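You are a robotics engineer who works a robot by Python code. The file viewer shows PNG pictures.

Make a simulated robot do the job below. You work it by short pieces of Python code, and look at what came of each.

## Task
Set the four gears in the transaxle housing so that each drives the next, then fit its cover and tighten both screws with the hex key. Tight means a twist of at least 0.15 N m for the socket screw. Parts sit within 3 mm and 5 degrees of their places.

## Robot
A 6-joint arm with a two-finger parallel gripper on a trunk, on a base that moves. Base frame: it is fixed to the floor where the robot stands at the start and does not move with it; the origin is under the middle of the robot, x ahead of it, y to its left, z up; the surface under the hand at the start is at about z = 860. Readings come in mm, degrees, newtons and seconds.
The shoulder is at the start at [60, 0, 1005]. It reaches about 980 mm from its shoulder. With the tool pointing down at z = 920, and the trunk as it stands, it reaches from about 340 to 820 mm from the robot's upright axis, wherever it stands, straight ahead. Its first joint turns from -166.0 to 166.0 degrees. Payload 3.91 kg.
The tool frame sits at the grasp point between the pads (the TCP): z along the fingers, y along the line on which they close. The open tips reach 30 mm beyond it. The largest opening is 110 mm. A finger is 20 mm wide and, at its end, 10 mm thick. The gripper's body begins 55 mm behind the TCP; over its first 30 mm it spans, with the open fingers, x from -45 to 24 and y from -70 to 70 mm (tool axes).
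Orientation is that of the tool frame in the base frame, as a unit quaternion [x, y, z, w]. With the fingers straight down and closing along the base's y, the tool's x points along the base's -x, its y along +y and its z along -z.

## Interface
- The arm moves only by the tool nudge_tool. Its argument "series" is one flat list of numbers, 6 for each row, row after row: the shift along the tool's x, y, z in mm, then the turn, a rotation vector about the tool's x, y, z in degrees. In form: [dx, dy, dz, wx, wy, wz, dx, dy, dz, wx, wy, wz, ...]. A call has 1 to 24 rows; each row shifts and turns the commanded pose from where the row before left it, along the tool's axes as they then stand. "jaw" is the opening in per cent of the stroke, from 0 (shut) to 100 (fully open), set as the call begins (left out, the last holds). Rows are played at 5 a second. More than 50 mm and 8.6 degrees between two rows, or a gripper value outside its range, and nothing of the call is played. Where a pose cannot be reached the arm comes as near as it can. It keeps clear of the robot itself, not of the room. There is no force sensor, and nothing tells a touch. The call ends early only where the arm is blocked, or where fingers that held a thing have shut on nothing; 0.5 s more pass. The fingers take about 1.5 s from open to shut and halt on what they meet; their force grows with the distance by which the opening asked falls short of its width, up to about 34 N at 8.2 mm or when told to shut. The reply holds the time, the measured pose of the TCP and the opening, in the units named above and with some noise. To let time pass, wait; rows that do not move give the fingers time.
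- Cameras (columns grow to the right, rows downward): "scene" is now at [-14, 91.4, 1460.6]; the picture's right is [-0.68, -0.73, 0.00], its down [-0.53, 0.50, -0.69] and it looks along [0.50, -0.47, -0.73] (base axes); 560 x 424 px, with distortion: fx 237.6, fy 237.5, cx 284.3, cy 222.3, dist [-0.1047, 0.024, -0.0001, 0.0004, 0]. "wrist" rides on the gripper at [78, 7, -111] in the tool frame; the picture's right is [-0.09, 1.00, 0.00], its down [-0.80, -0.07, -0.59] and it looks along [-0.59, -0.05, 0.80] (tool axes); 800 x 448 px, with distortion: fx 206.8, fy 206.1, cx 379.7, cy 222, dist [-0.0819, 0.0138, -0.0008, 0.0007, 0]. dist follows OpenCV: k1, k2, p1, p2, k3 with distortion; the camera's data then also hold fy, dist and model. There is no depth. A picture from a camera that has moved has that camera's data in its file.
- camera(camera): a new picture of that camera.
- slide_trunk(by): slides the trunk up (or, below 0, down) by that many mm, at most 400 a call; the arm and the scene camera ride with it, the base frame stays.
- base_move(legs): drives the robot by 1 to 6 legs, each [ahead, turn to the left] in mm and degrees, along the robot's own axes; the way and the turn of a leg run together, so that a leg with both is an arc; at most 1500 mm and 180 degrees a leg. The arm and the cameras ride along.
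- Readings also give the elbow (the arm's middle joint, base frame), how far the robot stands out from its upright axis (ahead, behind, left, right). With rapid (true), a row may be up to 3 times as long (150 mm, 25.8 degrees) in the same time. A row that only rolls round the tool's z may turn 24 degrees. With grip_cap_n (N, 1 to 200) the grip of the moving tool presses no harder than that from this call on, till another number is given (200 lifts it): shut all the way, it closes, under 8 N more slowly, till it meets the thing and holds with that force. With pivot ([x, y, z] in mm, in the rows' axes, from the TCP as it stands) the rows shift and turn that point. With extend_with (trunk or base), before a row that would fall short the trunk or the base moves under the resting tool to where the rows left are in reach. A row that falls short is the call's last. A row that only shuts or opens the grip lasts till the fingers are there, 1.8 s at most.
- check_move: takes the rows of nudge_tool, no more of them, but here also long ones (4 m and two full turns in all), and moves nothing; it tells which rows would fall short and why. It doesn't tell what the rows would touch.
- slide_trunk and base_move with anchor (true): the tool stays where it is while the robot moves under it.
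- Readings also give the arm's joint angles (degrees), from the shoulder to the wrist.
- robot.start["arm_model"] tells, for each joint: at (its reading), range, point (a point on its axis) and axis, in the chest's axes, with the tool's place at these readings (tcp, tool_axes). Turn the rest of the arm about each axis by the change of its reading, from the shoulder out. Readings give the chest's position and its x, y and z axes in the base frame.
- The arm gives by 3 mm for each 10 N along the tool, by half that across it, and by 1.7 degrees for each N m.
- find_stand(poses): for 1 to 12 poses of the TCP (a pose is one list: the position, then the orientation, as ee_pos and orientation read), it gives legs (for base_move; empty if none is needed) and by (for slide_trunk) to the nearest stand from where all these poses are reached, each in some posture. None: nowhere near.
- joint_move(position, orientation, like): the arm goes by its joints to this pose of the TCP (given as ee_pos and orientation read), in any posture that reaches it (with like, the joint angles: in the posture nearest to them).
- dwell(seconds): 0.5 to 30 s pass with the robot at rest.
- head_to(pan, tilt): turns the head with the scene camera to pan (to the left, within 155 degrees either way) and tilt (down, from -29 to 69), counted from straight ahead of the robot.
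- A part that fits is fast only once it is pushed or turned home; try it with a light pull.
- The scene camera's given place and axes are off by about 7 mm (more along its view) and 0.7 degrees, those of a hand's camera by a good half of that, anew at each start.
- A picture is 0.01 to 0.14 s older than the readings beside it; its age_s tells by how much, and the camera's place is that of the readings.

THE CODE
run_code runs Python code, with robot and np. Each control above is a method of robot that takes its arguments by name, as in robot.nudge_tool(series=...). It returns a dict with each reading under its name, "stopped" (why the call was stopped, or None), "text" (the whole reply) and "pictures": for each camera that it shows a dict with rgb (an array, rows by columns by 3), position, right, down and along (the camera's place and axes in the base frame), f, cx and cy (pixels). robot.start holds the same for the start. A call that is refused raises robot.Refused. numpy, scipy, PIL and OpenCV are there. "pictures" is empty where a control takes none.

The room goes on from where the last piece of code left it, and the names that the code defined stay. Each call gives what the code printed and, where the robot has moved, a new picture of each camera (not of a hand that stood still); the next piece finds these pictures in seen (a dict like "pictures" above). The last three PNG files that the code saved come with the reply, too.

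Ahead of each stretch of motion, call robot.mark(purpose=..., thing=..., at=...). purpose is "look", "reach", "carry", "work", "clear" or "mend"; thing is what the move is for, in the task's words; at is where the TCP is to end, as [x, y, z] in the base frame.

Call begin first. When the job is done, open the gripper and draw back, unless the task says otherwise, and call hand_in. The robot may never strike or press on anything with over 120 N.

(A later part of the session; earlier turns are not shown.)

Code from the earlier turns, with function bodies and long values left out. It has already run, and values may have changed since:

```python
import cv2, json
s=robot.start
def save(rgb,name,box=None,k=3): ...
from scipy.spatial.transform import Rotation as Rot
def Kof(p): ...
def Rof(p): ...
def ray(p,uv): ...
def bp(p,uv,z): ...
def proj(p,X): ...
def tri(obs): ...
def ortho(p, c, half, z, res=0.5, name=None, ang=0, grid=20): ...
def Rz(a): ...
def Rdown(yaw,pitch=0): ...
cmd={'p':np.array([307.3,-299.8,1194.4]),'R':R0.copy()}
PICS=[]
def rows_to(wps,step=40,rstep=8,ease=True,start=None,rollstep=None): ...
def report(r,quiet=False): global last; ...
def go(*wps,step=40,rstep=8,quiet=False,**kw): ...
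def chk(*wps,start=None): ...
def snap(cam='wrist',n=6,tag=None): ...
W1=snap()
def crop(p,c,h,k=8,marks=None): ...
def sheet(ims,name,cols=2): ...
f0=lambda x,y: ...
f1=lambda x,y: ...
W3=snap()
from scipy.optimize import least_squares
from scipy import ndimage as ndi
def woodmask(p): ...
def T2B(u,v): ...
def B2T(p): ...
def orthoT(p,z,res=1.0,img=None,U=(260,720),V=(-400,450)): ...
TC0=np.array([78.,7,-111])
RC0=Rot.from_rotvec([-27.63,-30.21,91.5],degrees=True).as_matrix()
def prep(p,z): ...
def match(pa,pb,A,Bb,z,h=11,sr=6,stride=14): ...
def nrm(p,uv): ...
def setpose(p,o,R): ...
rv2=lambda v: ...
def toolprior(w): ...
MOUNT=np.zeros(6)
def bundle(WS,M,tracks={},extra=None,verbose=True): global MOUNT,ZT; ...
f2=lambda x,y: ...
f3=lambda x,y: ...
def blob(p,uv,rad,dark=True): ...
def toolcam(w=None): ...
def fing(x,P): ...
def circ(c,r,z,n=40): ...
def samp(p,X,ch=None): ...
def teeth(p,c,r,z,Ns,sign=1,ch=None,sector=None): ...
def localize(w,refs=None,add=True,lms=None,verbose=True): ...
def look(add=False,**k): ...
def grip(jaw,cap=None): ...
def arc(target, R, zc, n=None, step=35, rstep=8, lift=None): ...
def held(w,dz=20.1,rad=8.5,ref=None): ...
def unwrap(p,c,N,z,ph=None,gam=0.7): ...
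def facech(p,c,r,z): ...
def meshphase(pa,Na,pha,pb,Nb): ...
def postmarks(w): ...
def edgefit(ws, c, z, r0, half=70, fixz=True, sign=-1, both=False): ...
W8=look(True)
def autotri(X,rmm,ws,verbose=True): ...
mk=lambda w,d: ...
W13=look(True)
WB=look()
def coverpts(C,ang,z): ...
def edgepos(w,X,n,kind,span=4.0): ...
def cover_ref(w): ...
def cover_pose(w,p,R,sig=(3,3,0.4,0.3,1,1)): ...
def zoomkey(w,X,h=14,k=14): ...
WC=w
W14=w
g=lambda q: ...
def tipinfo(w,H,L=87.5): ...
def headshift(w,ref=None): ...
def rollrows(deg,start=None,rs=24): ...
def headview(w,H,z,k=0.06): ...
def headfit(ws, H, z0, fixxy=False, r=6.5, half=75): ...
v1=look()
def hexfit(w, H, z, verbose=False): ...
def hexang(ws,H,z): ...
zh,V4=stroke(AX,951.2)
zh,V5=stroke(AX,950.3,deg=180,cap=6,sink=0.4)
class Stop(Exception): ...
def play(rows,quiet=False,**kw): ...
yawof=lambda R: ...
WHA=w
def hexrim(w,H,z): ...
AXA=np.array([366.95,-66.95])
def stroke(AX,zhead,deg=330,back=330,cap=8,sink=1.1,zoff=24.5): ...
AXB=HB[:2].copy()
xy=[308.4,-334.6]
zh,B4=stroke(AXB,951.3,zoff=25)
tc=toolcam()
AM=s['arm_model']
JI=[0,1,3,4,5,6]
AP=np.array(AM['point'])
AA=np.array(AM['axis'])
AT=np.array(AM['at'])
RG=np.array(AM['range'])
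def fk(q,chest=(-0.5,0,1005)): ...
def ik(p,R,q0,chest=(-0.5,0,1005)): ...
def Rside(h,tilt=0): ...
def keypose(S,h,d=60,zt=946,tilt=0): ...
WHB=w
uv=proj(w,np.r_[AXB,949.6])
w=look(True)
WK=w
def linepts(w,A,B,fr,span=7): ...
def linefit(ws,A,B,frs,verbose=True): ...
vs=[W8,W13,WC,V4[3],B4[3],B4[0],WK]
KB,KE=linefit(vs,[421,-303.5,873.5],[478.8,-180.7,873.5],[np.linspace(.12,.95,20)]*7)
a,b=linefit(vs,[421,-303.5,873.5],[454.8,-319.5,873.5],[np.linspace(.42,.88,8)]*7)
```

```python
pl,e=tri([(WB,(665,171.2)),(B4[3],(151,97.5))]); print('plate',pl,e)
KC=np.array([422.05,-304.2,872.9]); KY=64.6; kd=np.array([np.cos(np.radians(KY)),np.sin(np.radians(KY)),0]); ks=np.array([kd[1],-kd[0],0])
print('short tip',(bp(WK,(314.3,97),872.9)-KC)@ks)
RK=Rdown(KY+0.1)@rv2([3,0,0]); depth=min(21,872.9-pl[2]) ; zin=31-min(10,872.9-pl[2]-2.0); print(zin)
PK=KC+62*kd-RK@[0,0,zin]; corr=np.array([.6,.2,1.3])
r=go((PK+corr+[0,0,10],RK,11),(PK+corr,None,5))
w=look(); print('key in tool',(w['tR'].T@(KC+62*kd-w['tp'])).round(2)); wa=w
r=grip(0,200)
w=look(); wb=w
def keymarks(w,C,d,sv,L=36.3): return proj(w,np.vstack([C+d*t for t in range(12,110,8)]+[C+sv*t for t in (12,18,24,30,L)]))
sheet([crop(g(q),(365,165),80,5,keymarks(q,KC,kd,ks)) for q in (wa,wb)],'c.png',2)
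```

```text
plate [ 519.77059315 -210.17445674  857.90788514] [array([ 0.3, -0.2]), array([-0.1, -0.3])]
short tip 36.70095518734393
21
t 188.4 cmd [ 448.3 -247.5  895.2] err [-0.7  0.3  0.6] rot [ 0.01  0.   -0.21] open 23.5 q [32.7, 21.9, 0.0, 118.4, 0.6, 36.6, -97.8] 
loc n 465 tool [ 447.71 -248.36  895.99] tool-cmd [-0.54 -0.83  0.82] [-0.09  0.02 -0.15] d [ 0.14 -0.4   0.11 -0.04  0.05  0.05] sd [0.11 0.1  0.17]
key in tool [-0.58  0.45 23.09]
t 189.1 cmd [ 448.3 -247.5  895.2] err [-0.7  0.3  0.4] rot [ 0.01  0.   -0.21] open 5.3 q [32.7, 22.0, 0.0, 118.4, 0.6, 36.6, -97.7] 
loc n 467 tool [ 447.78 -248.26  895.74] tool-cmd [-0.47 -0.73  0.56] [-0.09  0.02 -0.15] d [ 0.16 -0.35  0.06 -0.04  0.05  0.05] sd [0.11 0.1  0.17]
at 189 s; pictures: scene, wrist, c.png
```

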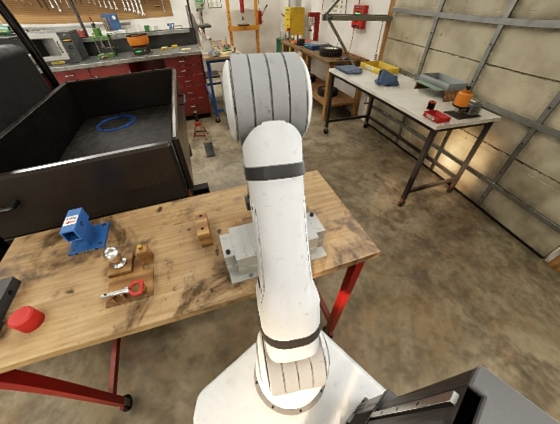

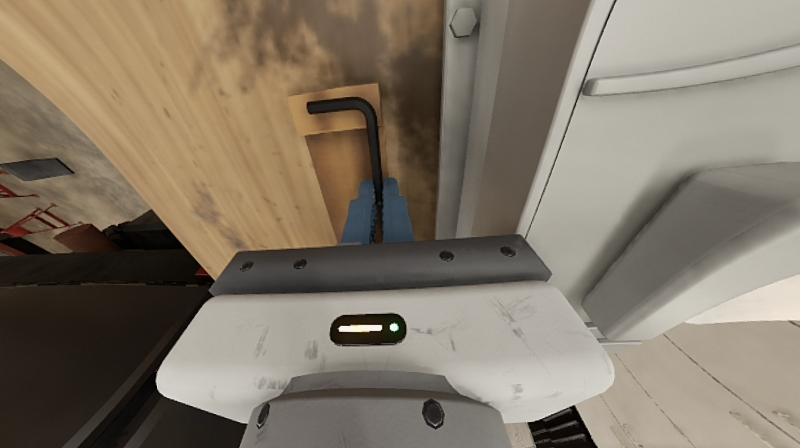

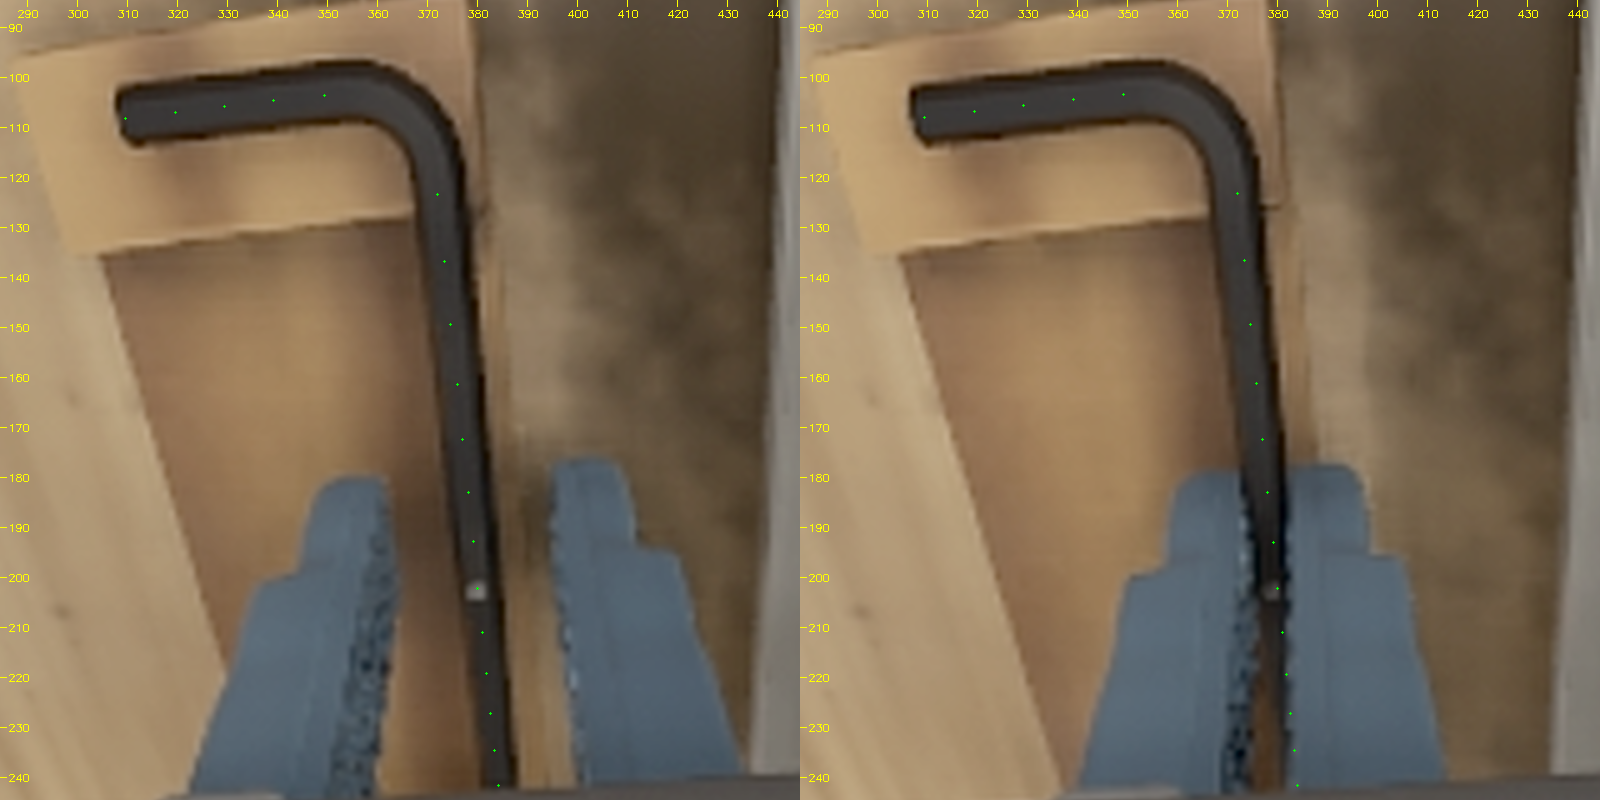

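```python
print('ball',tri([(W1,(704,136)),(WHA,(612,251)),(W3,(634,261))])[0]); print('cap',tri([(W1,(637,143)),(WHA,(564,242)),(W3,(553,270))])[0]); print('pin',tri([(W1,(695,32)),(WHA,(624,142)),(W3,(598,142))])[0])
WG=wb; GRASP=(cmd['p'].copy(),cmd['R'].copy())
def keymodel(L=36.8,rb=10):
    P=[];T=[]
    for t in np.arange(14,48,4): P.append([-t,0,0]);T.append([1,0,0])
    for t in np.arange(13,L-2,3): P.append([0,-t,0]);T.append([0,1,0])
    return np.array(P,float),np.array(T,float)
KP,KT=keymodel()
def keyobs(w,C,Rk,L=36.8):
    # silhouette edges of the key in the picture, in the tool frame
    tc=toolcam(w); out=[]
    for P,T in zip(KP,KT):
        X=C+Rk@P; d=Rk@T; n=np.cross(d,X-tc['position']); n/=np.linalg.norm(n); t=np.arange(-7,7,0.04)
        v=np.mean([samp(tc,X+d*e+t[:,None]*n) for e in(-1,0,1)],0); gr=np.gradient(ndi.gaussian_filter1d(v,5)); out.append((t[gr.argmin()],t[gr.argmax()]))
    t=np.arange(L-6,L+6,0.04); v=np.mean([samp(tc,C+(Rk@np.c_[np.full(len(t),e),-t,0*t].T).T) for e in(-1,0,1)],0); end=t[np.gradient(ndi.gaussian_filter1d(v,5)).argmax()]
    out=np.array(out); n=9
    print('long mid',out[:n].mean(1).round(2),'w',np.median(np.diff(out[:n])).round(2)); print('short mid',out[n:].mean(1).round(2),'w',np.median(np.diff(out[n:])).round(2),'end',round(end,2))
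    return out,end
KCt=WG['tR'].T@(KC-WG['tp']); RKt=WG['tR'].T@np.c_[-kd,-ks,np.cross(kd,ks)]; print(KCt,Rot.from_matrix(RKt).as_rotvec(degrees=True))
keyobs(wa,wa['tR'].T@(KC-wa['tp']),RKt); keyobs(WG,KCt,RKt)
robot.mark(purpose='carry',thing='hex key',at=[311,-32,985])
r=robot.slide_trunk(by=170); cmd['p']=cmd['p']+[0,0,170]; report(r); print(r['text'])
w=look(); keyobs(w,KCt,RKt); WL=w
sheet([crop(g(q),(365,165),80,5) for q in (WG,w)],'c.png',2)
```

```text
ball [611.58611226 190.50873666 922.56712854]
cap [574.78117941 108.94520268 925.73143574]
pin [478.46232757 171.86140527 888.58360164]
[61.53468873  0.39801684 22.9437412 ] [-3.01634584 -0.09180306 -0.04623137]
long mid [-0.38 -0.34 -2.92 -4.34 -0.22 -0.5  -0.26 -0.24 -0.28] w 6.76
short mid [0.24 0.14 0.08 0.02 0.08 0.16 0.16 0.08] w 6.88 end 37.32
long mid [ 0.26 -2.28  0.34  0.28  0.44  0.28 -1.98  0.24 -2.44] w 6.88
short mid [0.22 0.22 0.06 0.06 0.08 0.14 0.2  0.1 ] w 6.88 end 38.04
t 191.8 cmd [ 448.3 -247.5 1065.2] err [ 0.5 -0.4 -1.3] rot [ 0.01  0.   -0.21] open 5.3 q [32.7, 22.0, 0.0, 118.5, 0.6, 36.6, -97.8] 
clock: 191.8
ee_pos: [448.8, -247.9, 1063.9]
orientation: [-0.533, 0.845, -0.022, 0.014]
opening: 5.3
joint angles: [32.7, 22.0, 0.0, 118.5, 0.6, 36.6, -97.8]
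elbow: [216.9, -100.7, 1533.3]
trunk travel left (down, up): [-600.0, 10.0]
robot x, y, heading: [1.2, -2.9, 0.4]
stands out: [506.0, 260.0, 263.0, 339.0]
chest position: [-1.0, -0.6, 1172.8]
chest axes: [[1.0, 0.0001, 0.0], [-0.0001, 1.0, -0.0001], [0.0, 0.0001, 1.0]]
head pan, tilt: [-43.2, 46.5]
loc n 695 tool [ 447.18 -248.01 1065.06] tool-cmd [-1.07 -0.49 -0.11] [-0.04  0.05 -0.09] d [-0.66 -0.31  0.57  0.01  0.04  0.11] sd [0.18 0.17 0.18]
long mid [0.24 0.28 0.22 0.28 0.28 0.24 0.2  0.22 0.3 ] w 6.8
short mid [0.22 0.28 0.12 0.14 0.14 0.16 0.24 0.26] w 6.82 end 37.88
at 192 s; pictures: scene, wrist, c.png
```

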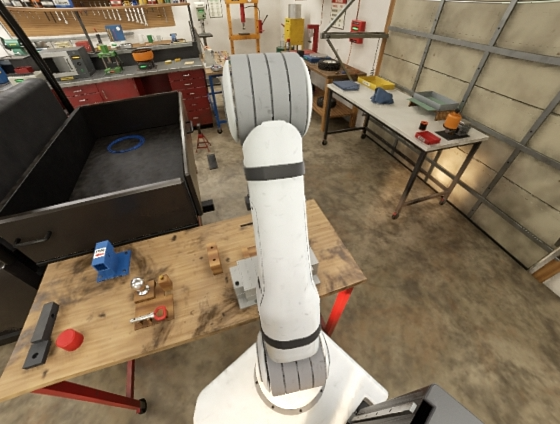

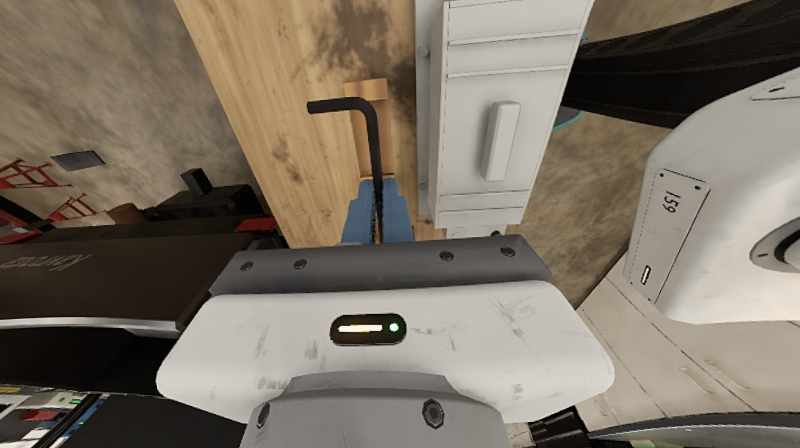

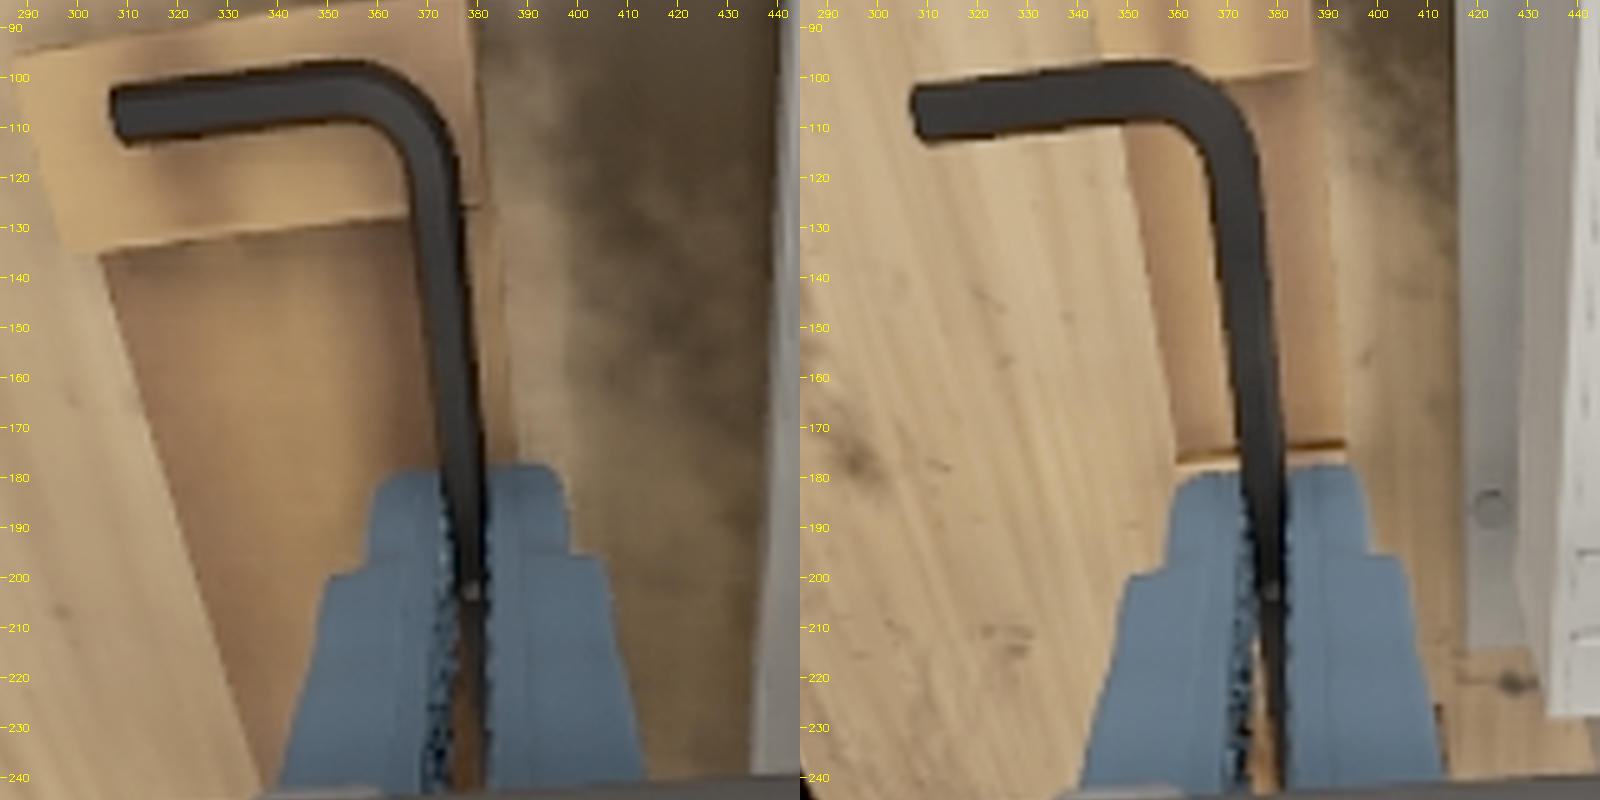

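```python
KCt=np.array([61.7,0.14,22.9]); KL=36.6; TIP=KCt+RKt@[0,-KL,0]; print(TIP)
def kpose(S,h,zt):
    R=Rside(h)@RKt.T; return np.r_[S[:2],zt]-R@TIP,R
BOX={'table':((268,712),(-368,700),(800,858)),'housing':((330,451),(-196,102),(858,944.5)),'handle':((378,403),(-87,-7),(941,965)),'block':((474,592),(127,166),(858,918)),'post':((460,505),(312,355),(858,932)),'ball':((452,510),(395,452),(858,950)),'pin':((335,445),(320,520),(858,900))}
def bodypts(p,R,q,chest):
    S=[([x,y,z],0) for x in(-45,24) for y in(-70,0,70) for z in(-55,-85,-110)]+[([x,y,30],0) for x in(-10,10) for y in(-14,14)]+[([85,7,-118],32),([0,0,-135],48),([0,0,-170],55),([0,0,-205],62),([-75,0,23],4),(list(TIP),0)]
    out=[(p+R@np.array(a,float),r) for a,r in S]; _,_,J=fk(q,chest)
    return out+[(J[3]+(J[4]-J[3])*f,60) for f in(0,.3,.6)]
def clearance(p,R,q,chest):
    best=(1e9,)
    for i,(X,r) in enumerate(bodypts(p,R,q,chest)):
        Y=np.r_[B2T(X),X[2]]
        for k,b in BOX.items():
            b=np.array(b); d=np.linalg.norm(np.maximum(0,np.maximum(b[:,0]-Y,Y-b[:,1])))-r
            if d<best[0] and not(i==21 and k=='housing' and X[2]>944.5): best=(round(d),k,i)
    return best
def simulate(rows,every=2,q=None):
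    q=last['joint angles'] if q is None else q; ch=np.array(last['chest position'])
    for i,(_,p,R) in enumerate(rows):
        q,e,m=ik(p,R,q,ch)
        if i%every==0 or i==len(rows)-1: print(i,p.round(0),q.round(0),'margin',round(m),'clear',clearance(p,R,q,ch),'tipz',round((p+R@TIP)[2]))
    return q
def swing(pose,zhigh,n=18,start=None,drop=0.7):
    p0,Ra=(cmd['p'],cmd['R']) if start is None else start; p1,Rb=pose; rv=Rot.from_matrix(Ra.T@Rb).as_rotvec(degrees=True); out=[]
    for t in np.linspace(0,1,n+1)[1:]:
        f=min(1,t/0.88); e=0.8*f+0.2*(3*f*f-2*f**3); pe=3*f*f-2*f**3
        p=p0+(p1-p0)*pe; up=min(1,t/0.3); dn=np.clip((t-drop)/(1-drop),0,1); p[2]=p0[2]+(zhigh-p0[2])*(2*up-up*up)+(p1[2]-zhigh)*(3*dn*dn-2*dn**3)
        out.append((p,Ra@rv2(rv*e),50))
    return out
H0=-103
SW=rows_to(swing(kpose(AXA,H0,958),1065,21,drop=0.5),rstep=8.55); print(len(SW))
q=simulate(SW)
TURN=rows_to([kpose(AXA,h,945) for h in np.arange(H0,-190,-8.)],start=SW[-1][1:]); simulate(TURN,2,q)
print(robot.check_move(series=[float(round(x,4)) for row in SW for x in row[0]])['text'])
```

```text
[ 61.66893822 -36.40928112  24.82589849]
21
0 [ 447. -246. 1065.] [ 31.  23.   0. 117.  -5.  40. -95.] margin 30 clear (100, 'housing', 19) tipz 1044
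2 [ 439. -232. 1065.] [ 26.  23.   0. 117. -16.  46. -90.] margin 30 clear (85, 'housing', 26) tipz 1047
4 [ 424. -209. 1065.] [ 20.  24.   0. 118. -26.  52. -87.] margin 29 clear (74, 'housing', 26) tipz 1050
6 [ 404. -178. 1065.] [ 13.  25.   0. 121. -33.  59. -84.] margin 26 clear (71, 'housing', 26) tipz 1050
8 [ 383. -143. 1065.] [  5.  26.   0. 125. -38.  66. -82.] margin 22 clear (71, 'handle', 18) tipz 1049
10 [ 361. -109. 1065.] [ -4.  29.   0. 128. -41.  72. -82.] margin 19 clear (79, 'housing', 26) tipz 1046
12 [ 341.  -77. 1055.] [-13.  34.   0. 131. -43.  77. -82.] margin 16 clear (78, 'housing', 0) tipz 1032
14 [ 325.  -51. 1038.] [-21.  40.   0. 133. -44.  80. -83.] margin 14 clear (65, 'housing', 27) tipz 1010
16 [ 314.  -35. 1018.] [-27.  48.   0. 133. -46.  82. -84.] margin 14 clear (40, 'housing', 27) tipz 984
18 [ 312.  -31. 1002.] [-30.  53.   0. 133. -48.  83. -86.] margin 14 clear (20, 'housing', 27) tipz 965
20 [312. -31. 996.] [-30.  54.   0. 132. -48.  83. -85.] margin 15 clear (14, 'housing', 27) tipz 958
0 [312. -31. 983.] [-30.  56.   0. 131. -48.  82. -85.] margin 16 clear (0, 'housing', 27) tipz 945
2 [324. -17. 983.] [-24.  56.   0. 123. -37.  88. -91.] margin 24 clear (0, 'housing', 27) tipz 945
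4 [339.  -7. 983.] [-18.  58.   0. 114. -27.  94. -94.] margin 21 clear (0, 'housing', 27) tipz 945
6 [357.  -2. 983.] [-12.  59.   0. 107. -18. 100. -94.] margin 15 clear (0, 'post', 25) tipz 945
8 [375.  -2. 983.] [ -5.  61.   0. 101.  -8. 105. -92.] margin 10 clear (0, 'housing', 27) tipz 945
10 [393.  -6. 983.] [  2.  62.   0.  97.   1. 108. -90.] margin 7 clear (0, 'housing', 27) tipz 945
every row is in reach
at 192 s; pictures: scene, wrist
```

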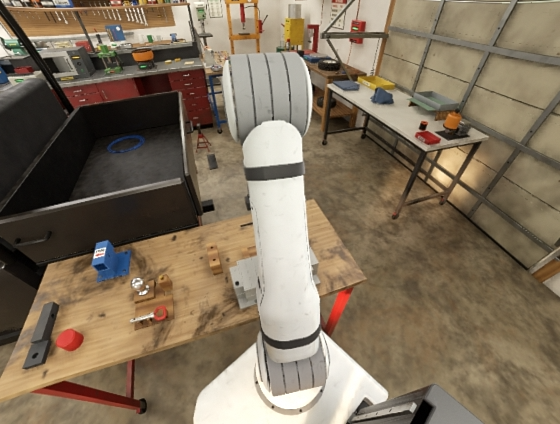

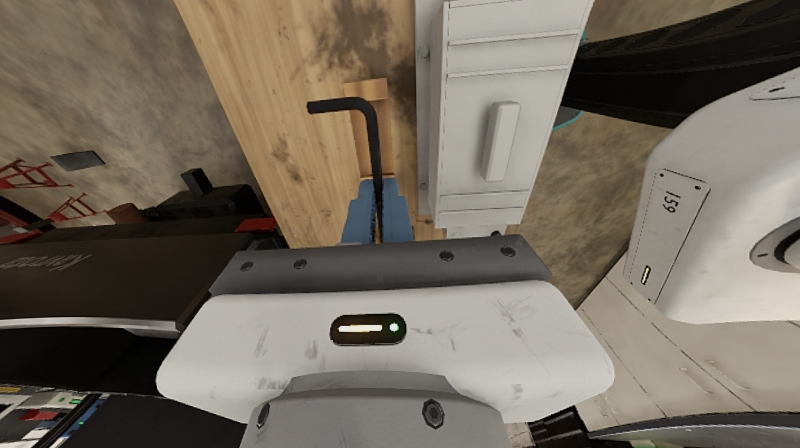

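```python
H0=-85
SW=rows_to(swing(kpose(AXA,H0,957),1065,23,drop=0.5),rstep=8.55); print(len(SW))
q=simulate(SW,11)
t=robot.check_move(series=[float(round(x,4)) for row in SW[:24] for x in row[0]])['text']; print(t)
def keyview(w,S,name='c.png',extra=[]):
    tip=w['tp']+w['tR']@TIP; print('key tip',tip.round(2),'off',(tip[:2]-S[:2]).round(2),'axis',(w['tR']@RKt[:,1]).round(3))
    mk=proj(w,np.vstack([circ(S,6.4,949.6,24),circ(S,6.5,941.6,24),circ(tip,3.2,tip[2],10)])); c=proj(w,np.r_[S[:2],955])
    im=np.ascontiguousarray(np.rot90(crop(g(w),c,26,16,mk)))
    if name: sheet(extra+[im],name,len(extra)+1)
    return tip,im
if 'every row' in t:
    r=play(SW); w=look(); keyobs(w,KCt,RKt); tip,im=keyview(w,AXA)
```

```text
23
0 [ 447. -246. 1065.] [ 31.  22.   0. 118.  -6.  39. -95.] margin 29 clear (100, 'housing', 19) tipz 1045
11 [ 356. -121. 1065.] [ -6.  27.   0. 135. -53.  68. -77.] margin 12 clear (74, 'housing', 26) tipz 1052
22 [303. -50. 995.] [-34.  55.   0. 142. -63.  79. -74.] margin 5 clear (12, 'housing', 27) tipz 957
every row is in reach
t 196.7 cmd [303.5 -49.6 994.6] err [-0.3 -0.2  0.9] rot [ 0.24 -0.24 -0.07] open 5.3 q [-34.4, 55.3, 0.0, 142.6, -62.8, 78.2, -73.7] 
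loc n 20 tool [303.42 -49.53 994.55] tool-cmd [-0.05  0.11 -0.06] [ 0.29 -0.24  0.02] d [ 0.41  0.56 -0.55  0.03 -0.02  0.02] sd [0.25 0.42 0.35]
long mid [1.08 1.1  1.5  2.52 2.64 1.08 0.94 1.2  0.9 ] w 4.84
short mid [-0.02 -0.06 -0.16 -0.16 -0.1  -0.04 -0.02 -0.04] w 6.8 end 37.52
key tip [367.06 -66.64 957.12] off [0.11 0.31] axis [-0.004 -0.005  1.   ]
at 197 s; pictures: scene, wrist, c.png
```

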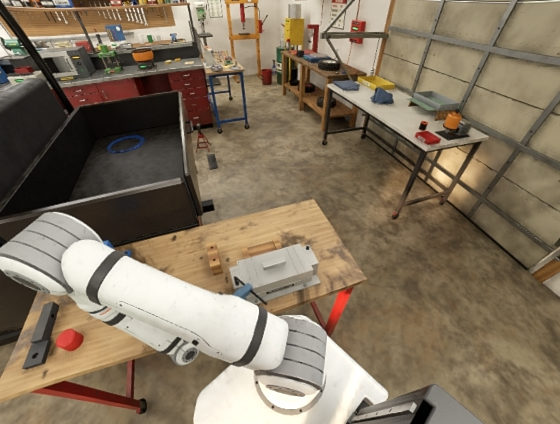

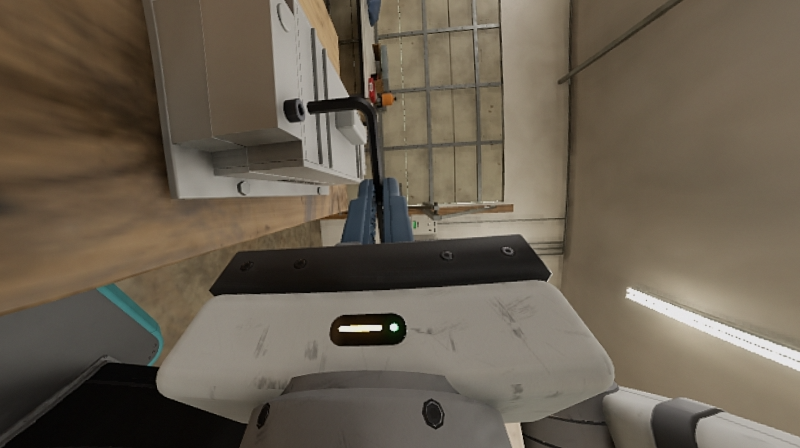

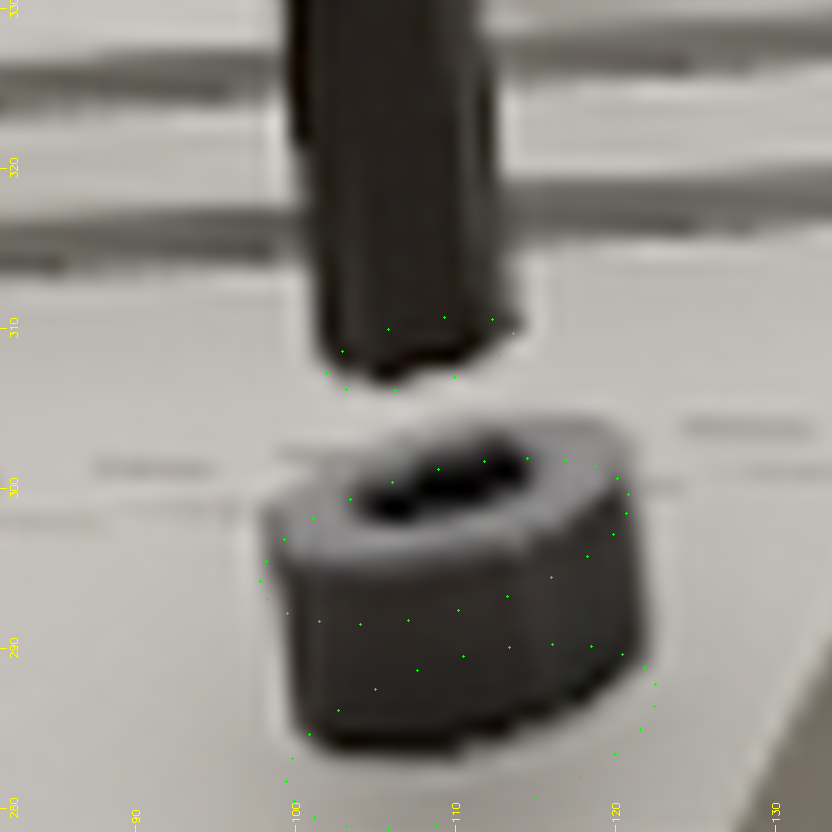

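```python
WS0=w
# cx, cy, angle, flange a, b, top z, main a, b, lug a, b, top z
HP=np.array([337.55,-201.75,65.9,149,75,864,121.5,59.4,148.5,39.5,941.6])
def hedges(P):
    cx,cy,an,fa,fb,fz,ma,mb,la,lb,tz=P; E=[]
    def seg(A,B,n):
        A,B=np.array(A,float),np.array(B,float)
        for f in (np.arange(n)+.5)/n: E.append((A+(B-A)*(0.06+0.88*f),(B-A)/np.linalg.norm(B-A)))
    for s1 in(-1,1):
        seg([-fa,s1*fb,fz],[fa,s1*fb,fz],30); seg([-ma,s1*mb,tz],[ma,s1*mb,tz],24); seg([s1*la,-lb,tz],[s1*la,lb,tz],12)
        for s2 in(-1,1):
            seg([s1*fa,s2*(lb+3),fz],[s1*fa,s2*fb,fz],6); seg([s1*ma,s2*lb,tz],[s1*ma,s2*mb,tz],3); seg([s1*ma,s2*lb,tz],[s1*la,s2*lb,tz],4)
            seg([s1*la,s2*lb,900],[s1*la,s2*lb,tz],7); seg([s1*ma,s2*mb,900],[s1*ma,s2*mb,tz],7)
    X=np.array([e[0] for e in E]); D=np.array([e[1] for e in E]); R=Rz(an)
    return X@R.T+[cx,cy,0],D@R.T
GM=np.zeros((448,800),np.uint8); cv2.fillPoly(GM,[np.array([[228,244],[524,228],[565,275],[622,365],[622,447],[150,447],[150,375],[203,288]]),np.array([[300,246],[332,176],[425,168],[460,236]])],1)
KM=np.zeros((448,800),np.uint8); cv2.polylines(KM,[np.array([[284,110],[362,102],[372,118],[378,180]])],False,1,24)
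def hobs(w,P,span=2.5,key=False):
    X,D=hedges(P); cx,cy,an,fa,fb,fz,ma,mb,la,lb,tz=P; R=Rz(an); o=(w['position']-[cx,cy,0])@R; Y=(X-[cx,cy,0])@R; vis=np.ones(len(X),bool)
    for lo,hi in (([-ma,-mb,850],[ma,mb,tz]),([-la,-lb,850],[la,lb,tz]),([-42,-14,tz],[42,14,966])):
        d=Y-o; t1=(np.array(lo)+.3-o)/d; t2=(np.array(hi)-.3-o)/d; tn=np.minimum(t1,t2).max(1); tf=np.maximum(t1,t2).min(1); vis&=~((tn<tf)&(tn<1)&(tf>0))
    c=(X-w['position'])@Rof(w); uv=proj(w,X); vis&=(c[:,2]>20)&(np.hypot(c[:,0],c[:,1])<2*c[:,2])&(uv[:,0]>8)&(uv[:,0]<792)&(uv[:,1]>8)&(uv[:,1]<440)
    tg=proj(w,X+D)-uv; tg/=np.linalg.norm(tg,axis=1)[:,None]; nn=np.c_[-tg[:,1],tg[:,0]]; t=np.arange(-span-1,span+1.01,0.1); out=[]
    G=ndi.spline_filter(w['rgb'].astype(float)@[.3,.59,.11])
    for i in np.where(vis)[0]:
        if GM[int(uv[i,1]),int(uv[i,0])] or(key and KM[int(uv[i,1]),int(uv[i,0])]): continue
        v=np.mean([ndi.map_coordinates(G,(uv[i]+e*tg[i]+t[:,None]*nn[i]).T[::-1],prefilter=False) for e in(-2,-1,0,1,2)],0); gr=abs(np.gradient(ndi.gaussian_filter1d(v,3)))*10; k=gr.argmax()
        if 8<k<len(t)-9 and gr[k]>12: out.append((i,uv[i]+t[k]*nn[i],nn[i]))
    return [np.array(x) for x in zip(*out)]
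TV=[p for p in PICS if p['cam']=='wrist' and 'tp' in p and p['log'].get('t',0)>64 and p is not WS0]; TV=[W14,WHA,WHB,WK,WL,V5[3],V5[0],v1]+TV[4::6]
for it in range(2):
    OB=[hobs(q,HP,2.5 if it==0 else 1.5) for q in TV]
    so=least_squares(lambda P:np.concatenate([((proj(q,X[o[0]])-o[1])*o[2]).sum(1) for X in [hedges(P)[0]] for q,o in zip(TV,OB)]),HP,loss='cauchy',f_scale=0.4); HP=so.x
    print(HP.round(2),len(so.fun),np.median(abs(so.fun)).round(2))
BIAS=np.array([0,0,-2.0])
def sideloc(w,verbose=True,name=None):
    if 'pos0' not in w: w['pos0']=np.array(w['position']).copy(); w['R0']=Rof(w)
    p,R=toolprior(w); tc=TC0+MOUNT[:3]; Rc=rv2(MOUNT[3:])@RC0; X,_=hedges(HP); d=np.r_[BIAS,0,0,0]
    def put(d):
        Rt=rv2(d[3:])@R; pt=p+d[:3]; setpose(w,pt+Rt@tc,Rt@Rc); w['tp'],w['tR']=pt,Rt
    for span in(4,2,1.3):
        put(d); o=hobs(w,HP,span,True)
        def f(d):
            put(d); e=((proj(w,X[o[0]])-o[1])*o[2]).sum(1)/0.4
            return np.r_[0.7*np.sign(e)*np.sqrt(2*np.log1p(e*e/2)),(d[:3]-BIAS)/2,d[3:]/0.08]
        so=least_squares(f,d); d=so.x
    put(d); sd=np.sqrt(np.diag(np.linalg.inv(so.jac.T@so.jac)))
    if verbose: print('side n',len(o[0]),'res',np.median(abs(so.fun)).round(2),'tool-cmd',(w['tp']-w['cp']).round(2),Rot.from_matrix(w['tR']@w['cR'].T).as_rotvec(degrees=True).round(2),'d',d.round(2),'sd',sd[:3].round(2))
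    if name: sheet([np.rot90(crop(g(w),(265,120),120,4,proj(w,X[o[0]])))],name,1)
    return w
sideloc(w,name='e.png'); tip,im=keyview(w,AXA)
```

```text
[ 337.91 -201.82   65.95  147.56   76.42  863.54  118.56   59.58  147.87
   41.71  941.83] 1131 0.25
[ 337.98 -201.8    65.94  147.51   76.45  862.96  118.53   59.55  147.83
   41.8   941.86] 1294 0.25
side n 74 res 0.34 tool-cmd [ 0.26  0.81 -1.42] [ 0.2  -0.25 -0.  ] d [ 0.72  1.26 -1.9  -0.05 -0.03 -0.  ] sd [0.16 0.38 0.23]
key tip [367.37 -66.01 955.8 ] off [0.42 0.94] axis [-0.004 -0.004  1.   ]
at 197 s; pictures: e.png, c.png
```

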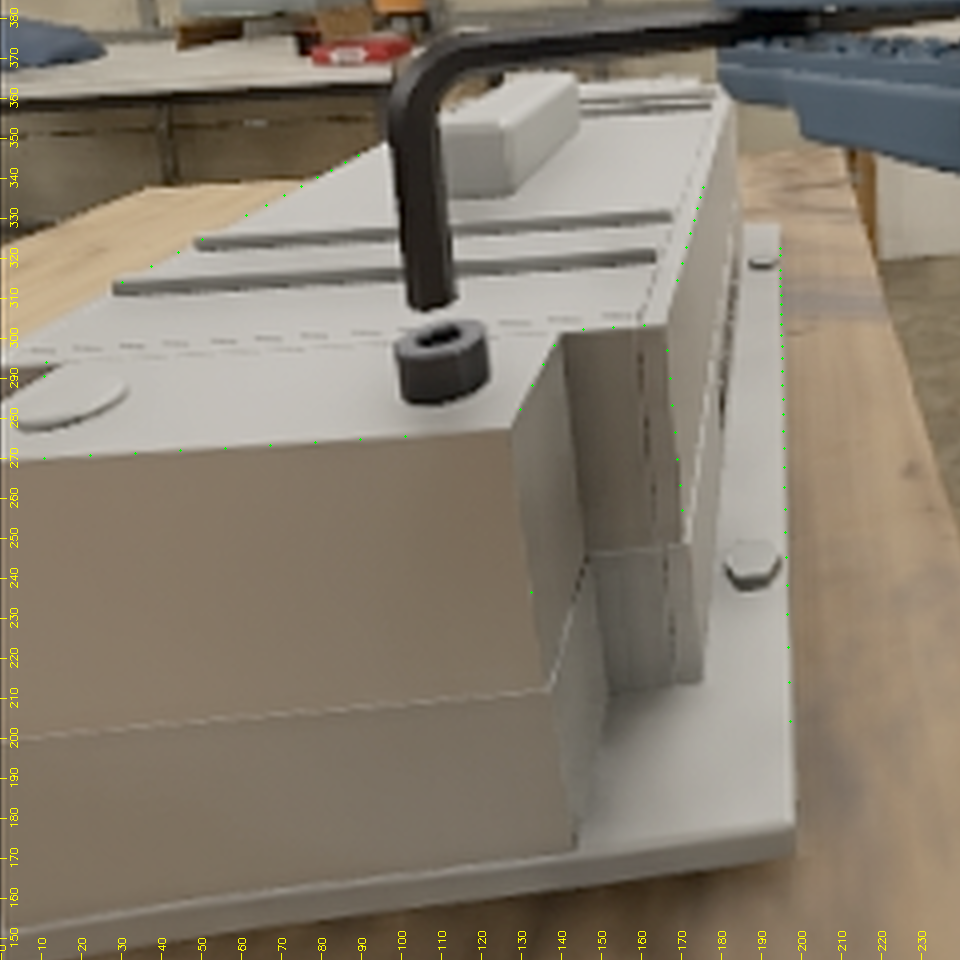

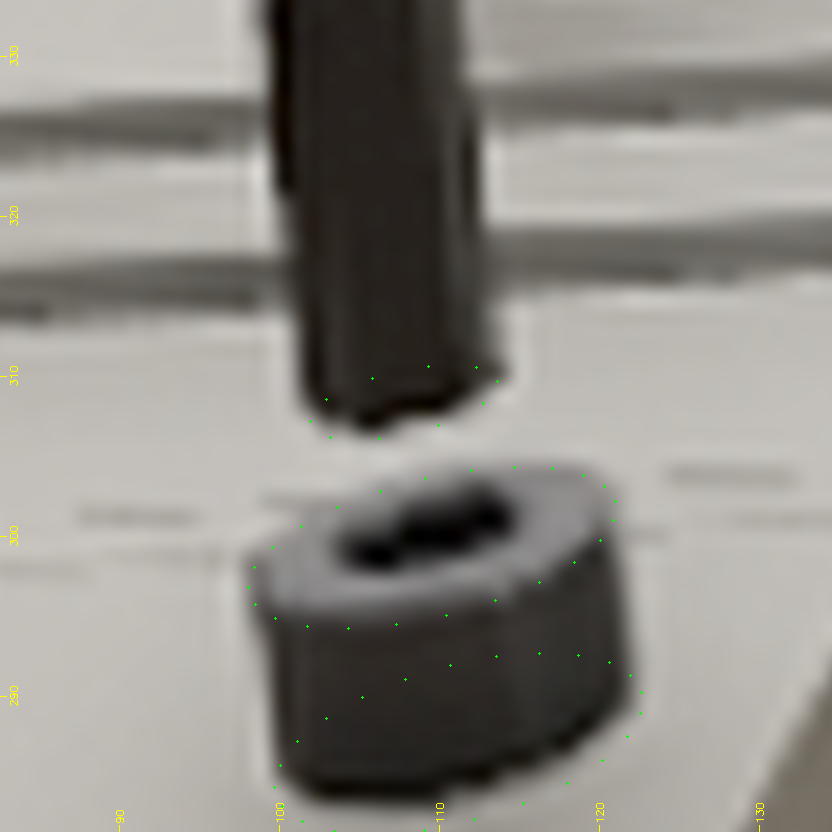

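```python
ZH=950.0
def keyview(w,S,name=None,k=13):
    tip=w['tp']+w['tR']@TIP; print('key tip',tip.round(2),'off',(tip[:2]-S[:2]).round(2),'axis',(w['tR']@RKt[:,1]).round(3))
    mk=proj(w,np.vstack([circ(S,6.4,ZH,24),circ(S,6.5,ZH-8,24),circ(tip,3.2,tip[2],10)])); c=proj(w,np.r_[S[:2],953])
    im=np.ascontiguousarray(np.rot90(crop(g(w),c,22,k,mk)))
    return tip,im
COR=np.zeros(3)
def kp(S,h,zt,step=None):
    p,R=kpose(S,h,zt); return (p+COR,R) if step is None else (p+COR,R,step)
def kl(S):
    w=sideloc(snap()); o,end=keyobs(w,KCt,RKt); tip,im=keyview(w,S); return w,tip,im
COR=np.array([-0.35,-0.9,1.2])
r=go(kp(AXA,H0,951.5,3)); w,tip,im=kl(AXA); ims=[im]
off=tip[:2]-AXA
if np.linalg.norm(off)<0.9:
    COR[:2]-=0.7*off
    r=go(kp(AXA,H0,947.5,1.4)); w,tip,im=kl(AXA); ims.append(im)
sheet(ims,'c.png',2)
```

```text
t 197.4 cmd [303.1 -50.5 990.3] err [-1.1 -2.   1.8] rot [-0.1   0.07 -0.06] open 5.3 q [-34.4, 56.3, 0.0, 142.3, -62.9, 78.3, -73.5] 
side n 74 res 0.39 tool-cmd [-0.6  -1.4  -2.01] [-0.21  0.18 -0.01] d [ 0.45 -0.93 -3.03 -0.1   0.1   0.01] sd [0.15 0.26 0.22]
long mid [1.06 0.78 1.08 2.2  2.52 1.08 2.56 1.2  0.94] w 4.84
short mid [-0.02 -0.08 -0.14 -0.16 -0.08 -0.06  0.    0.02] w 6.74 end 39.16
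key tip [365.88 -69.4  950.55] off [-1.07 -2.45] axis [0.003 0.004 1.   ]
at 197 s; pictures: scene, wrist, c.png
```

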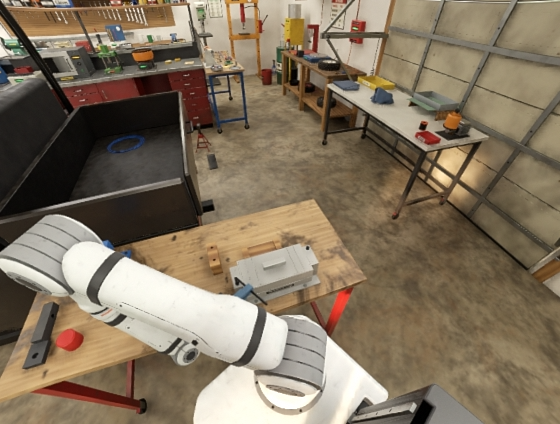

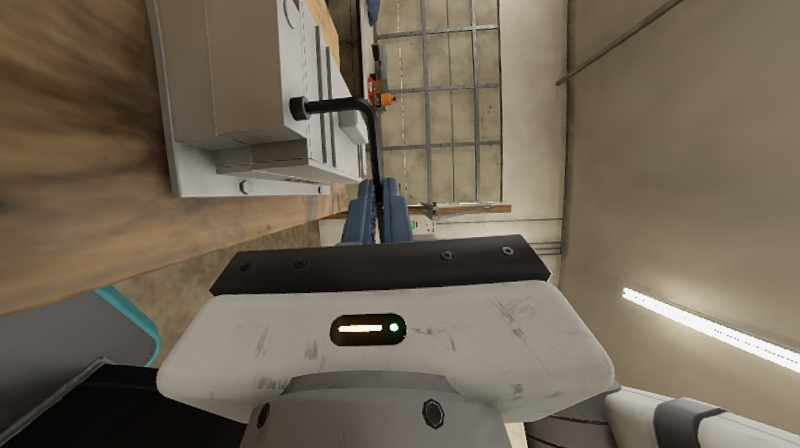

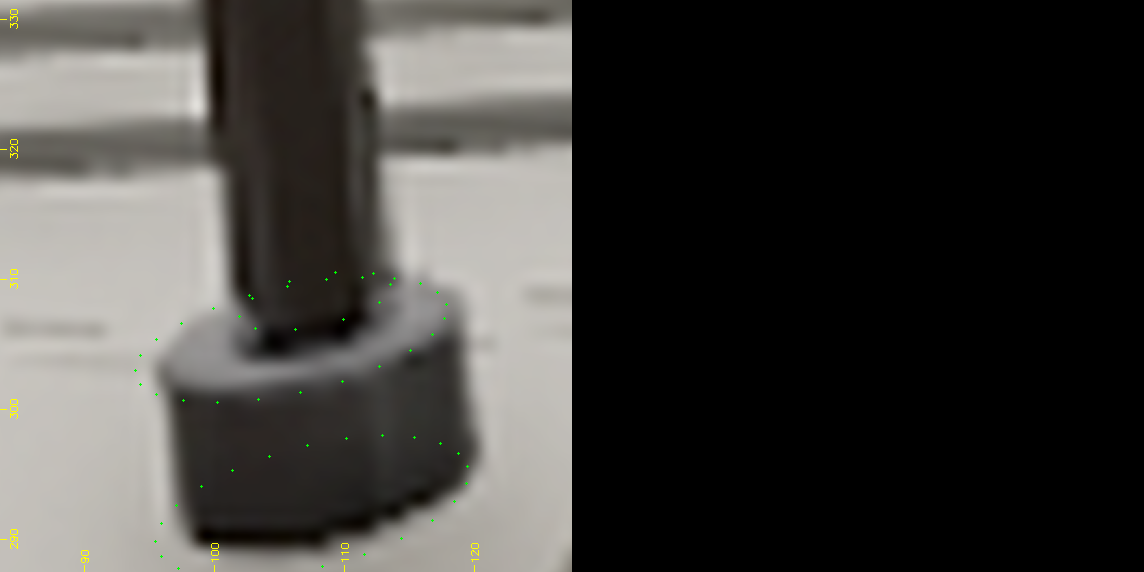

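```python
ZB=942.2
def headpts(w,S):
    v=S[:2]-w['position'][:2]; dist=np.linalg.norm(v); a0=np.arctan2(v[1],v[0]); X=[];D=[];N=[]
    for sg in(-1,1):
        a=a0+sg*(np.pi/2+np.arcsin(6.45/dist)); u=np.array([np.cos(a),np.sin(a),0])
        for z in(1.5,3,4.5,6): X.append(np.r_[S[:2],ZB+z]+6.45*u);D.append([0,0,1.]);N.append(u)
    for a in a0+np.pi+np.radians([-50,-30,-10,10,30,50]):
        u=np.array([np.cos(a),np.sin(a),0]); X.append(np.r_[S[:2],ZB]+6.45*u);D.append([-u[1],u[0],0]);N.append(u)
    return np.array(X),np.array(D),np.array(N)
def headobs(w,S):
    X,D,N=headpts(w,S); uv=proj(w,X); tg=proj(w,X+0.1*D)-uv; tg/=np.linalg.norm(tg,axis=1)[:,None]; nn=np.c_[-tg[:,1],tg[:,0]]; nn*=np.sign(((proj(w,X+0.1*N)-uv)*nn).sum(1))[:,None]
    G=ndi.spline_filter(w['rgb'].astype(float)@[.3,.59,.11]); t=np.arange(-3,3,0.05); out=[]
    for i in range(len(X)):
        v=ndi.map_coordinates(G,(uv[i]+t[:,None]*nn[i]).T[::-1],prefilter=False); out.append(uv[i]+t[np.gradient(ndi.gaussian_filter1d(v,6)).argmax()]*nn[i])
    return X,np.array(out),nn
def sideloc(w,S=None,verbose=True):
    if 'pos0' not in w: w['pos0']=np.array(w['position']).copy(); w['R0']=Rof(w)
    p,R=toolprior(w); tc=TC0+MOUNT[:3]; Rc=rv2(MOUNT[3:])@RC0; X,_=hedges(HP); d=np.r_[BIAS,0,0,0]
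    def put(d):
        Rt=rv2(d[3:])@R; pt=p+d[:3]; setpose(w,pt+Rt@tc,Rt@Rc); w['tp'],w['tR']=pt,Rt
    for it,span in enumerate((4,2,1.3)):
        put(d); o=hobs(w,HP,span,True); XX,UU,NN=X[o[0]],o[1],o[2]; wt=np.full(len(XX),0.7)
        if S is not None and it:
            h=headobs(w,S); XX,UU,NN=np.vstack([XX,h[0]]),np.vstack([UU,h[1]]),np.vstack([NN,h[2]]); wt=np.r_[wt,[2.5]*8,[0.4]*6]
        def f(d):
            put(d); e=((proj(w,XX)-UU)*NN).sum(1)/0.4
            return np.r_[wt*np.sign(e)*np.sqrt(2*np.log1p(e*e/2)),(d[:3]-BIAS)/1.0,d[3:]/0.06]
        so=least_squares(f,d); d=so.x
    put(d); sd=np.sqrt(np.diag(np.linalg.inv(so.jac.T@so.jac))); e=((proj(w,XX)-UU)*NN).sum(1)
    w['er']=Rot.from_matrix(w['tR']@w['cR'].T).as_rotvec(degrees=True)
    if verbose: print('side n',len(o[0]),'tool-cmd',(w['tp']-w['cp']).round(2),w['er'].round(2),'d',d.round(2),'sd',sd[:3].round(2),'head res',e[-14:-10].mean().round(2),e[-10:-6].mean().round(2),e[-6:].mean().round(2))
    return w
def keyshift(w):
    tc=toolcam(w); out=[]
    for P,T in zip(KP,KT):
        X=KCt+RKt@P; d=RKt@T; n=np.cross(d,X-tc['position']); n/=np.linalg.norm(n); t=np.arange(-6,6,0.04)
        v=np.mean([samp(tc,X+d*e+t[:,None]*n) for e in(-1,0,1)],0); gr=np.gradient(ndi.gaussian_filter1d(v,5)); out.append((t[gr.argmin()],t[gr.argmax()]))
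    out=np.array(out); print('key in hand: long lower edge',np.median(out[:9,1]).round(2),'short mid',np.median(out[9:15].mean(1)).round(2),'width',np.median(np.diff(out[9:15])).round(2))
def kl(S):
    w=sideloc(snap(),S); keyshift(w); tip,im=keyview(w,S); return w,tip,im
sideloc(WS0,AXA); keyview(WS0,AXA); keyshift(WS0)
sideloc(w,AXA); tip,im=keyview(w,AXA); ims=[im]
off=tip[:2]-AXA; COR[:2]-=0.65*off
r=go(kp(AXA,H0,951.6)); w,tip,im=kl(AXA); ims.append(im)
sheet(ims,'c.png',2)
```

```text
side n 73 tool-cmd [ 0.27  1.21 -1.23] [ 0.23 -0.26  0.02] d [ 0.73  1.66 -1.71 -0.03 -0.04  0.03] sd [0.06 0.27 0.17] head res 0.26 0.26 0.34
key tip [367.4  -65.57 956.  ] off [0.45 1.38] axis [-0.005 -0.004  1.   ]
key in hand: long lower edge 3.4 short mid -0.08 width 6.8
side n 68 tool-cmd [ 0.11  1.34 -1.17] [-0.12  0.08  0.02] d [ 1.16  1.81 -2.19 -0.01 -0.01  0.04] sd [0.05 0.28 0.17] head res 0.16 0.16 0.41
key tip [366.67 -66.57 951.48] off [-0.28  0.38] axis [0.001 0.002 1.   ]
t 197.7 cmd [303.3 -50.8 990.4] err [-1.4 -1.7  1.7] rot [-0.1   0.07 -0.06] open 5.3 q [-34.4, 56.3, 0.0, 142.3, -62.9, 78.3, -73.5] 
side n 69 tool-cmd [-0.07  1.58 -1.33] [-0.11  0.08  0.02] d [ 1.26  1.79 -2.26 -0.01 -0.01  0.04] sd [0.05 0.28 0.17] head res 0.16 0.15 0.38
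key in hand: long lower edge 3.4 short mid -0.09 width 6.78
key tip [366.67 -66.57 951.42] off [-0.28  0.38] axis [0.001 0.002 1.   ]
at 198 s; pictures: scene, wrist, c.png
```

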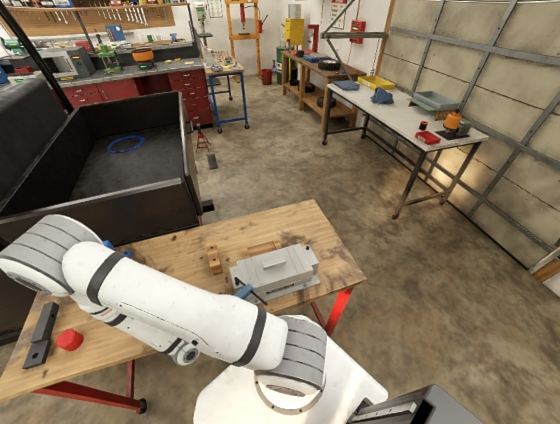

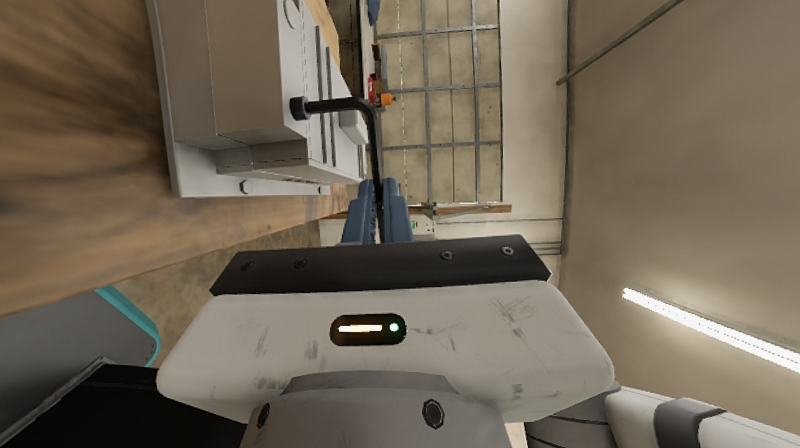

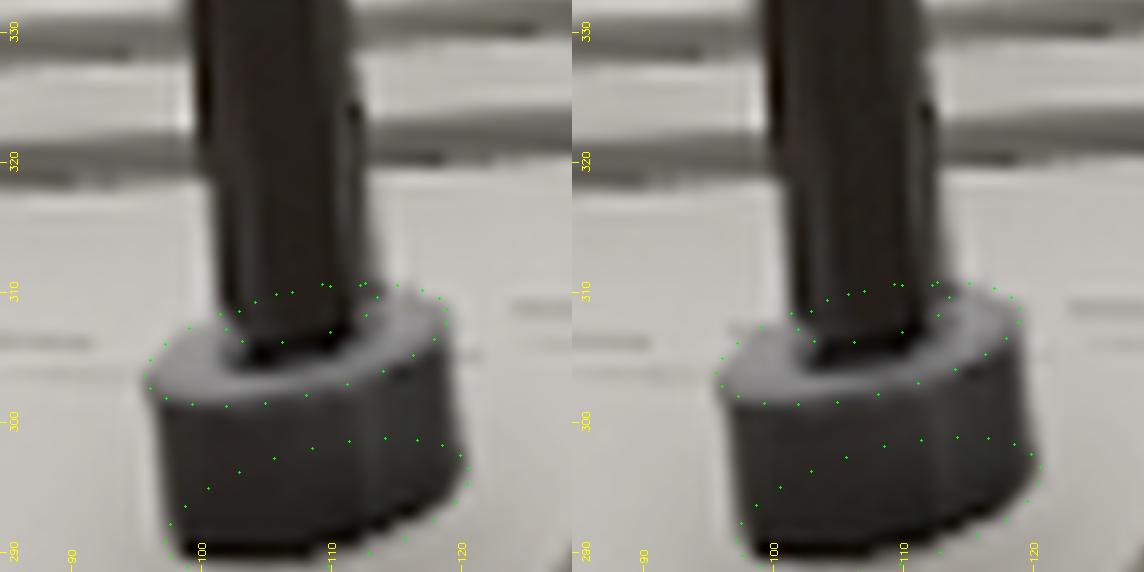

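```python
robot.mark(purpose='work',thing='first screw',at=list(kp(AXA,-125,945)[0].round()))
wpre=w; ims=[im]
r=go(kp(AXA,H0,947.5,1.4)); w,tip,im=kl(AXA); ims.append(im)
sheet(ims,'c.png',2)
```

```text
t 198.6 cmd [303.3 -50.8 986.3] err [0.  0.1 2.6] rot [-0.24 -0.34  0.01] open 5.3 q [-34.2, 57.0, 0.0, 141.9, -63.0, 78.3, -72.7] 
side n 64 tool-cmd [-0.06  0.84 -0.2 ] [-0.32 -0.38  0.04] d [ 0.42  0.73 -2.9  -0.01  0.01  0.03] sd [0.05 0.28 0.16] head res -0.01 0.02 0.18
key in hand: long lower edge 3.28 short mid 0.06 width 6.84
key tip [366.98 -67.42 949.02] off [ 0.03 -0.47] axis [-0.007  0.006  1.   ]
at 199 s; pictures: scene, wrist, c.png
```

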